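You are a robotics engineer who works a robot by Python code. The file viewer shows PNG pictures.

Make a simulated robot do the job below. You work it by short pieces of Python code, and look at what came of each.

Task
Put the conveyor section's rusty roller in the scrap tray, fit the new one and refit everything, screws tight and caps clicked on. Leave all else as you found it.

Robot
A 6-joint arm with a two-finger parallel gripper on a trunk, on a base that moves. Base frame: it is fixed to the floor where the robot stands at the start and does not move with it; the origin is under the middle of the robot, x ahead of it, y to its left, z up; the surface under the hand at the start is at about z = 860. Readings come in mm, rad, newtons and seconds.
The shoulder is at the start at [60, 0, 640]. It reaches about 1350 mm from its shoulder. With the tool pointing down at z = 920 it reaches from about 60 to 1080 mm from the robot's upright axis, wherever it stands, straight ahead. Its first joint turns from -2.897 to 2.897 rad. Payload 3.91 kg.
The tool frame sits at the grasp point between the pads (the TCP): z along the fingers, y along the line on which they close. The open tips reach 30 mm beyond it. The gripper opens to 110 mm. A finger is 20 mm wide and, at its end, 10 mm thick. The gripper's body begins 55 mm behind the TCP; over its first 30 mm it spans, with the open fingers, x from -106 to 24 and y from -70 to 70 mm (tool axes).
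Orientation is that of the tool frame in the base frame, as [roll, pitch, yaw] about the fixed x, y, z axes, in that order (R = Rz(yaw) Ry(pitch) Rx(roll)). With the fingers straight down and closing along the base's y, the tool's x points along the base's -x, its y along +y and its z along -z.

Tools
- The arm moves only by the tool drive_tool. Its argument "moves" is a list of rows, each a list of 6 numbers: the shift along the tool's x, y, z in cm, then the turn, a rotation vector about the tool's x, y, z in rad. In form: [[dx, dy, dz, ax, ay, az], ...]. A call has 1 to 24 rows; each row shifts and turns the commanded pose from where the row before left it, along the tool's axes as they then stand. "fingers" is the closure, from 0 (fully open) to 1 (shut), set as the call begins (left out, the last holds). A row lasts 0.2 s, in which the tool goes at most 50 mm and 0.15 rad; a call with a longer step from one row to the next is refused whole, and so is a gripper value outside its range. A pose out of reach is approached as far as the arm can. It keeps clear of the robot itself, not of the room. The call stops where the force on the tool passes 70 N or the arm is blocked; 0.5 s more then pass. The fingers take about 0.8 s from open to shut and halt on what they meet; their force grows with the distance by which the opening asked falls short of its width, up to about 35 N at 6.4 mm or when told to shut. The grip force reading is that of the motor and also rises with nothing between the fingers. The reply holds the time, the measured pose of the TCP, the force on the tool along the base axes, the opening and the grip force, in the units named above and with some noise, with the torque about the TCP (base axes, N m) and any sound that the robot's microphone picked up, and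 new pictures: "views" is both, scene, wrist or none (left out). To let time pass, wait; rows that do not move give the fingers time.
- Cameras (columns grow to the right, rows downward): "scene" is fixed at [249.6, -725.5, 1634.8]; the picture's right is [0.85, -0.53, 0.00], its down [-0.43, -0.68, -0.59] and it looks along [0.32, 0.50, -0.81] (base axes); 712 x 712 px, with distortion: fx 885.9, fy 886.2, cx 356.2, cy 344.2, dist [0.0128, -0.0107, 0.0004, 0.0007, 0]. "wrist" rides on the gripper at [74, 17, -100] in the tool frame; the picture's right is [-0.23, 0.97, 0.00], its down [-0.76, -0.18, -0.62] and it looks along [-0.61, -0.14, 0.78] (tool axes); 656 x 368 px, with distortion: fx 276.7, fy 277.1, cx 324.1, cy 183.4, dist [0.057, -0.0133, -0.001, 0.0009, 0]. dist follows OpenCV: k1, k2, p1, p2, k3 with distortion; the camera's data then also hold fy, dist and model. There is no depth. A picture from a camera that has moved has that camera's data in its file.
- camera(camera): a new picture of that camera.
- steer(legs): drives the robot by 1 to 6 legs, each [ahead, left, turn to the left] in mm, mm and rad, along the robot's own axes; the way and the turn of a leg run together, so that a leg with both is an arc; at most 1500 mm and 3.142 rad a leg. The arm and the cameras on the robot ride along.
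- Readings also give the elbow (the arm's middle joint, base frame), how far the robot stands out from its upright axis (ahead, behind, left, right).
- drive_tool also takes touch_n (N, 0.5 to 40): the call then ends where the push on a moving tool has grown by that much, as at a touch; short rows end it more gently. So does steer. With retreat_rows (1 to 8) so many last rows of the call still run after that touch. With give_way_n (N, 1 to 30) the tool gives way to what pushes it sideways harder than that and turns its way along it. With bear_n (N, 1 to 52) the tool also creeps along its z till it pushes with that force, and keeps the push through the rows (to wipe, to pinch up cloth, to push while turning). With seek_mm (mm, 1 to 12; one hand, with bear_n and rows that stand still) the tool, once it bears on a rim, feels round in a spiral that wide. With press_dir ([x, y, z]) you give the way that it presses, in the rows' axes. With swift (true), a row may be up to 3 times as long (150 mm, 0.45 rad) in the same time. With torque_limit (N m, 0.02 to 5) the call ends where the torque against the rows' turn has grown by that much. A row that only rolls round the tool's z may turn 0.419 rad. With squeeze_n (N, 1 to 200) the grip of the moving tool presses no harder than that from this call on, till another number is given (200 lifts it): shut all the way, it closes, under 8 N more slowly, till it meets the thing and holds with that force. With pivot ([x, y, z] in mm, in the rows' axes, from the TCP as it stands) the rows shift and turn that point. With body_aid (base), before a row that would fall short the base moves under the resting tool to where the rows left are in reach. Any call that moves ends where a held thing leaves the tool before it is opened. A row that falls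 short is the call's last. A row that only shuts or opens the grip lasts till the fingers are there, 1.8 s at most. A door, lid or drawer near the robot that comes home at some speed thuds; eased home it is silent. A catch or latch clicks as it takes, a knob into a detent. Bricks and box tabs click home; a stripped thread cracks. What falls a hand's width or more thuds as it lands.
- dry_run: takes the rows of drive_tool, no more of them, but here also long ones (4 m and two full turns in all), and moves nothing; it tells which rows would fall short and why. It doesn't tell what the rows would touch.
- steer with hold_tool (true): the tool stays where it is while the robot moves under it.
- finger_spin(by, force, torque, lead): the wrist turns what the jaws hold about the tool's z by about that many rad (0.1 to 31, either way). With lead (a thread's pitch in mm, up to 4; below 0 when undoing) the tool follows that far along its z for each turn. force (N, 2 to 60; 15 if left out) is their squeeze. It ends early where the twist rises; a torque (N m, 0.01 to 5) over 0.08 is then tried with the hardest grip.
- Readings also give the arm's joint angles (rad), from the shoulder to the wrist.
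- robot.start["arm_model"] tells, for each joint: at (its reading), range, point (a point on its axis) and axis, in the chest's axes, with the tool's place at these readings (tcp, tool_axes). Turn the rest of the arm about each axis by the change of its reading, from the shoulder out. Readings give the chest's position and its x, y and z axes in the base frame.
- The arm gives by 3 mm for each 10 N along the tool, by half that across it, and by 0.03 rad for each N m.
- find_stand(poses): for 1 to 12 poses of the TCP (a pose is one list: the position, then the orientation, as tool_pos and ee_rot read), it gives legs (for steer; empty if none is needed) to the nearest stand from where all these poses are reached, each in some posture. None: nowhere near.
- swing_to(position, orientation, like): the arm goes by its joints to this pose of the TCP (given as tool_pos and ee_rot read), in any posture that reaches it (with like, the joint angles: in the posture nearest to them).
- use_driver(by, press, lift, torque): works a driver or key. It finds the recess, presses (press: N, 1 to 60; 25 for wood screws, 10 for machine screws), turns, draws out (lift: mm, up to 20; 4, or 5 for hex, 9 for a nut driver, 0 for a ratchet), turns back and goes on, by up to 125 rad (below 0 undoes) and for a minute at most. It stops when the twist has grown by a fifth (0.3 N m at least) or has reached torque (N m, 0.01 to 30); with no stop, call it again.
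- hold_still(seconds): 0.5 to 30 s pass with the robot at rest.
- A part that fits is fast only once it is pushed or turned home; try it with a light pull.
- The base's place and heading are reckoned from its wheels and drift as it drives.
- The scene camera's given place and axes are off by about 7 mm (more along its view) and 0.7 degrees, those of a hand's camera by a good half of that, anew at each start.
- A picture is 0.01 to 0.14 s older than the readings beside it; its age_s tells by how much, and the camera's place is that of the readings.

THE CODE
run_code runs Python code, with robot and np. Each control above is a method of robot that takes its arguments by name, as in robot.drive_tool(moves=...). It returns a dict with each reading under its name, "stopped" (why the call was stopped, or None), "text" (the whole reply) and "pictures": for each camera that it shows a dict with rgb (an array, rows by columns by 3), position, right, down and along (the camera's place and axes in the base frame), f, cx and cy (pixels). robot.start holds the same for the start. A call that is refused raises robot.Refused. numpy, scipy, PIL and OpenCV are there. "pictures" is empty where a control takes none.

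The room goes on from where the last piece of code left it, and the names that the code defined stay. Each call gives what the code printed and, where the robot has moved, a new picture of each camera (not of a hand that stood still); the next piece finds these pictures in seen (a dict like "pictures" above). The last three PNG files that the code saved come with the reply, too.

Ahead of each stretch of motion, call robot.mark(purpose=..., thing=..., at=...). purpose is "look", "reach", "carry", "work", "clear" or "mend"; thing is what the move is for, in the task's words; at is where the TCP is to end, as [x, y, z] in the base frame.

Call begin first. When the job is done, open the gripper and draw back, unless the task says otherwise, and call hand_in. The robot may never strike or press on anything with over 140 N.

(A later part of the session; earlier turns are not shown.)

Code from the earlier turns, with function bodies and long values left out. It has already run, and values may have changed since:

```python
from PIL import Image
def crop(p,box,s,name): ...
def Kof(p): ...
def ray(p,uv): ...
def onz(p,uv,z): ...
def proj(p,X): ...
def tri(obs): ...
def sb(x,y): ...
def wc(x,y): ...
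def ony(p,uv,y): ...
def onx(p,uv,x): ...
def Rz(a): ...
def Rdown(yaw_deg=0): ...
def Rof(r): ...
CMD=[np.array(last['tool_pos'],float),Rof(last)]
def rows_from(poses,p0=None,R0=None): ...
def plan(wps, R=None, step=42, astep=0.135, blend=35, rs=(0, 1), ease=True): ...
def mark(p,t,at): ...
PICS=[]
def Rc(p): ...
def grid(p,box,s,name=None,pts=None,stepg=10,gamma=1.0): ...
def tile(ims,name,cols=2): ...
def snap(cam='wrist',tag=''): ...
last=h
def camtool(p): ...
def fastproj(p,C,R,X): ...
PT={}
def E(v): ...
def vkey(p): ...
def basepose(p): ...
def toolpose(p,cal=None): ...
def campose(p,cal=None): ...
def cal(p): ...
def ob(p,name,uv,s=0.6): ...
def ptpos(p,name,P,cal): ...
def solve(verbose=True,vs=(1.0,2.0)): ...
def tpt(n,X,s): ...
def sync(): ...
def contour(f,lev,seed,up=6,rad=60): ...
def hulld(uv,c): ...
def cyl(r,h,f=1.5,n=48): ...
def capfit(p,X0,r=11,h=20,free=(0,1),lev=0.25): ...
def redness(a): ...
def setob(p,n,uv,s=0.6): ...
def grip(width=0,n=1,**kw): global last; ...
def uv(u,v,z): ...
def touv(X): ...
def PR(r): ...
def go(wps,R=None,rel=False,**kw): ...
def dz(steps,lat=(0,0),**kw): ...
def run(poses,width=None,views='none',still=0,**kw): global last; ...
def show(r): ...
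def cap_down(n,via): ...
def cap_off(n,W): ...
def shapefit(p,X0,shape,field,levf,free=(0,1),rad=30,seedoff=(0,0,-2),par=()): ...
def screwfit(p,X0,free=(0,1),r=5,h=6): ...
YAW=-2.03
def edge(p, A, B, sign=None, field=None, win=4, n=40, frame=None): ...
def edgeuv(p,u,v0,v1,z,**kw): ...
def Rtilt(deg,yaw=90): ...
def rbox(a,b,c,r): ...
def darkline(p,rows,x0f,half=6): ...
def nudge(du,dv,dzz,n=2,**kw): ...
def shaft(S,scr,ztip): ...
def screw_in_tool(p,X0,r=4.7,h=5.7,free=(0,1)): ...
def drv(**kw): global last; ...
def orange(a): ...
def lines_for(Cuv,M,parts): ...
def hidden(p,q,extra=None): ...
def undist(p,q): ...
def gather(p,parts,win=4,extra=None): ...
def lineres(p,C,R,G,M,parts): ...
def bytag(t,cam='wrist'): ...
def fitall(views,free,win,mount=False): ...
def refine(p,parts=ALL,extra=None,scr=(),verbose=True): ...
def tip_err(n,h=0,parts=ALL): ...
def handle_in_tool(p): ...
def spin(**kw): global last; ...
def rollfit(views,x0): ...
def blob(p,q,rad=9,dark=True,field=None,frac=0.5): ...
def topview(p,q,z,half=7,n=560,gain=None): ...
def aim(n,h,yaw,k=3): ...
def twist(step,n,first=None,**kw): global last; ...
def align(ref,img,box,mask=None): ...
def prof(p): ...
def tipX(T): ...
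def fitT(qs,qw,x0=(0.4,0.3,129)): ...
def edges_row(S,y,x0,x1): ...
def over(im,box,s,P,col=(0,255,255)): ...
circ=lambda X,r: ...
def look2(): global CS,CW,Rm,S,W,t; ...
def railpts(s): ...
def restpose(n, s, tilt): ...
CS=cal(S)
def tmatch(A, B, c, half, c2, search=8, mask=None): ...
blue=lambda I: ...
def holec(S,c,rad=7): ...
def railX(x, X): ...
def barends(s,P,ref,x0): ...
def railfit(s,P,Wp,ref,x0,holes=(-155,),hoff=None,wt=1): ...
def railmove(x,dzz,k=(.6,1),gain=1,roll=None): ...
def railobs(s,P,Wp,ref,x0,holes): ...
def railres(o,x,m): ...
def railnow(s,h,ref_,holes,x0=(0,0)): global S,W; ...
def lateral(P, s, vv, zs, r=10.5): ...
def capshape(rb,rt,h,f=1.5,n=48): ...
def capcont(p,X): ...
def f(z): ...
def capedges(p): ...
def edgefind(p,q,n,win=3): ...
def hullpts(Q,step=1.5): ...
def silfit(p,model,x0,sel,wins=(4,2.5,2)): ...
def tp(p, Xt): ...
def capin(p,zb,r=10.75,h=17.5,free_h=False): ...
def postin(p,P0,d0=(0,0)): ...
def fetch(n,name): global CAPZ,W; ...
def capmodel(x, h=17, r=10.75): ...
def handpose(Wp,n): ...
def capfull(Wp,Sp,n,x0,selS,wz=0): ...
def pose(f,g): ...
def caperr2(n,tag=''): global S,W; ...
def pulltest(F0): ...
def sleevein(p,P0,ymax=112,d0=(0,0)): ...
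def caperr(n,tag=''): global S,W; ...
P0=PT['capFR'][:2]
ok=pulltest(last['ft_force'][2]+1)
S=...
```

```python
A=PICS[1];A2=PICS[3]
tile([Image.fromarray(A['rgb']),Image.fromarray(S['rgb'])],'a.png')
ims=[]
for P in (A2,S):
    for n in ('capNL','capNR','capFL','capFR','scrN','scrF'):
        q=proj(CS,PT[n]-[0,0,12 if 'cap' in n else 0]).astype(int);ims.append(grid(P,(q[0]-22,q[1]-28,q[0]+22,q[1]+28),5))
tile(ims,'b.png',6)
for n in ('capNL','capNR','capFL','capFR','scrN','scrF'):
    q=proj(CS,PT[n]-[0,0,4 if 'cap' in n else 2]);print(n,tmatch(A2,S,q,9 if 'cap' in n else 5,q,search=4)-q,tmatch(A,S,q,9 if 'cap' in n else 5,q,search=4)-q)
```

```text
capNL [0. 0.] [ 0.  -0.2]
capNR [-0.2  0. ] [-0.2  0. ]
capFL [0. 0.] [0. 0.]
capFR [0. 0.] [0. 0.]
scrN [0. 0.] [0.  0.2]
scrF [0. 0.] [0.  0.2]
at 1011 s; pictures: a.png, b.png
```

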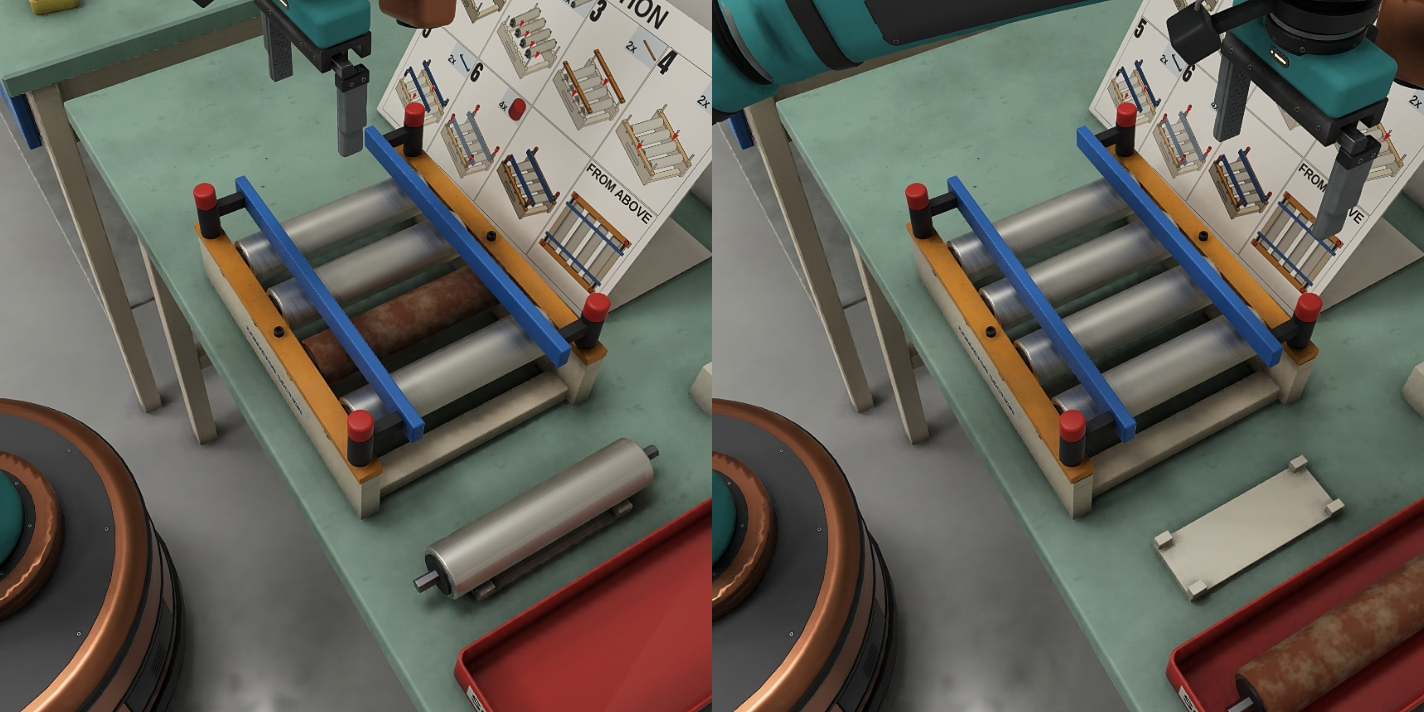

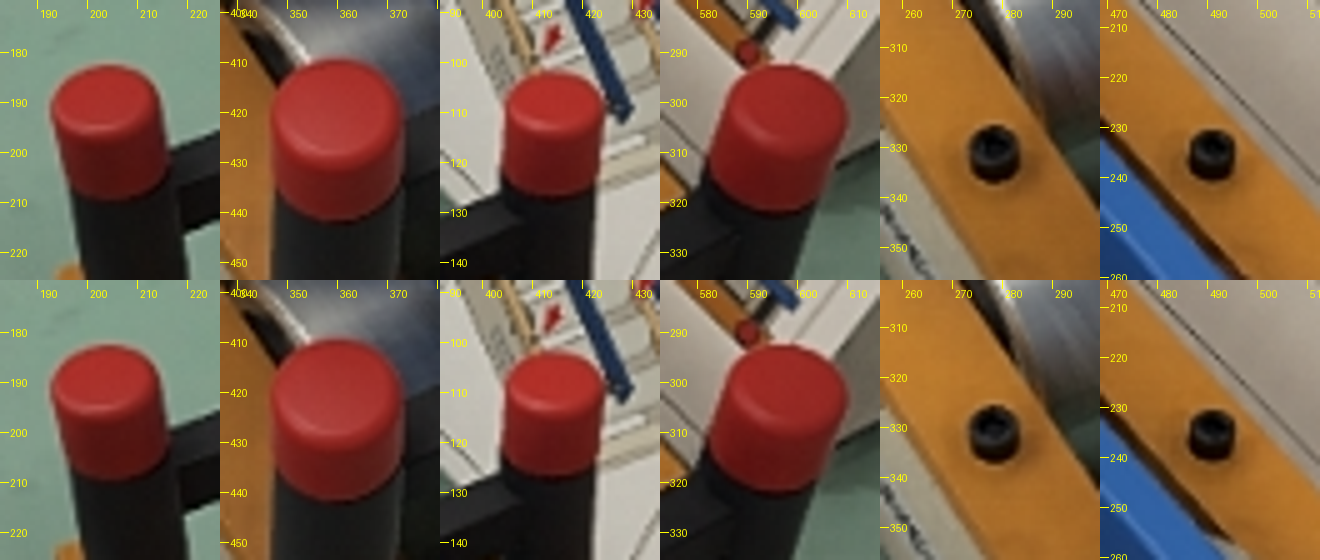

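Request:
hand_in()

```text
Handed in.
```

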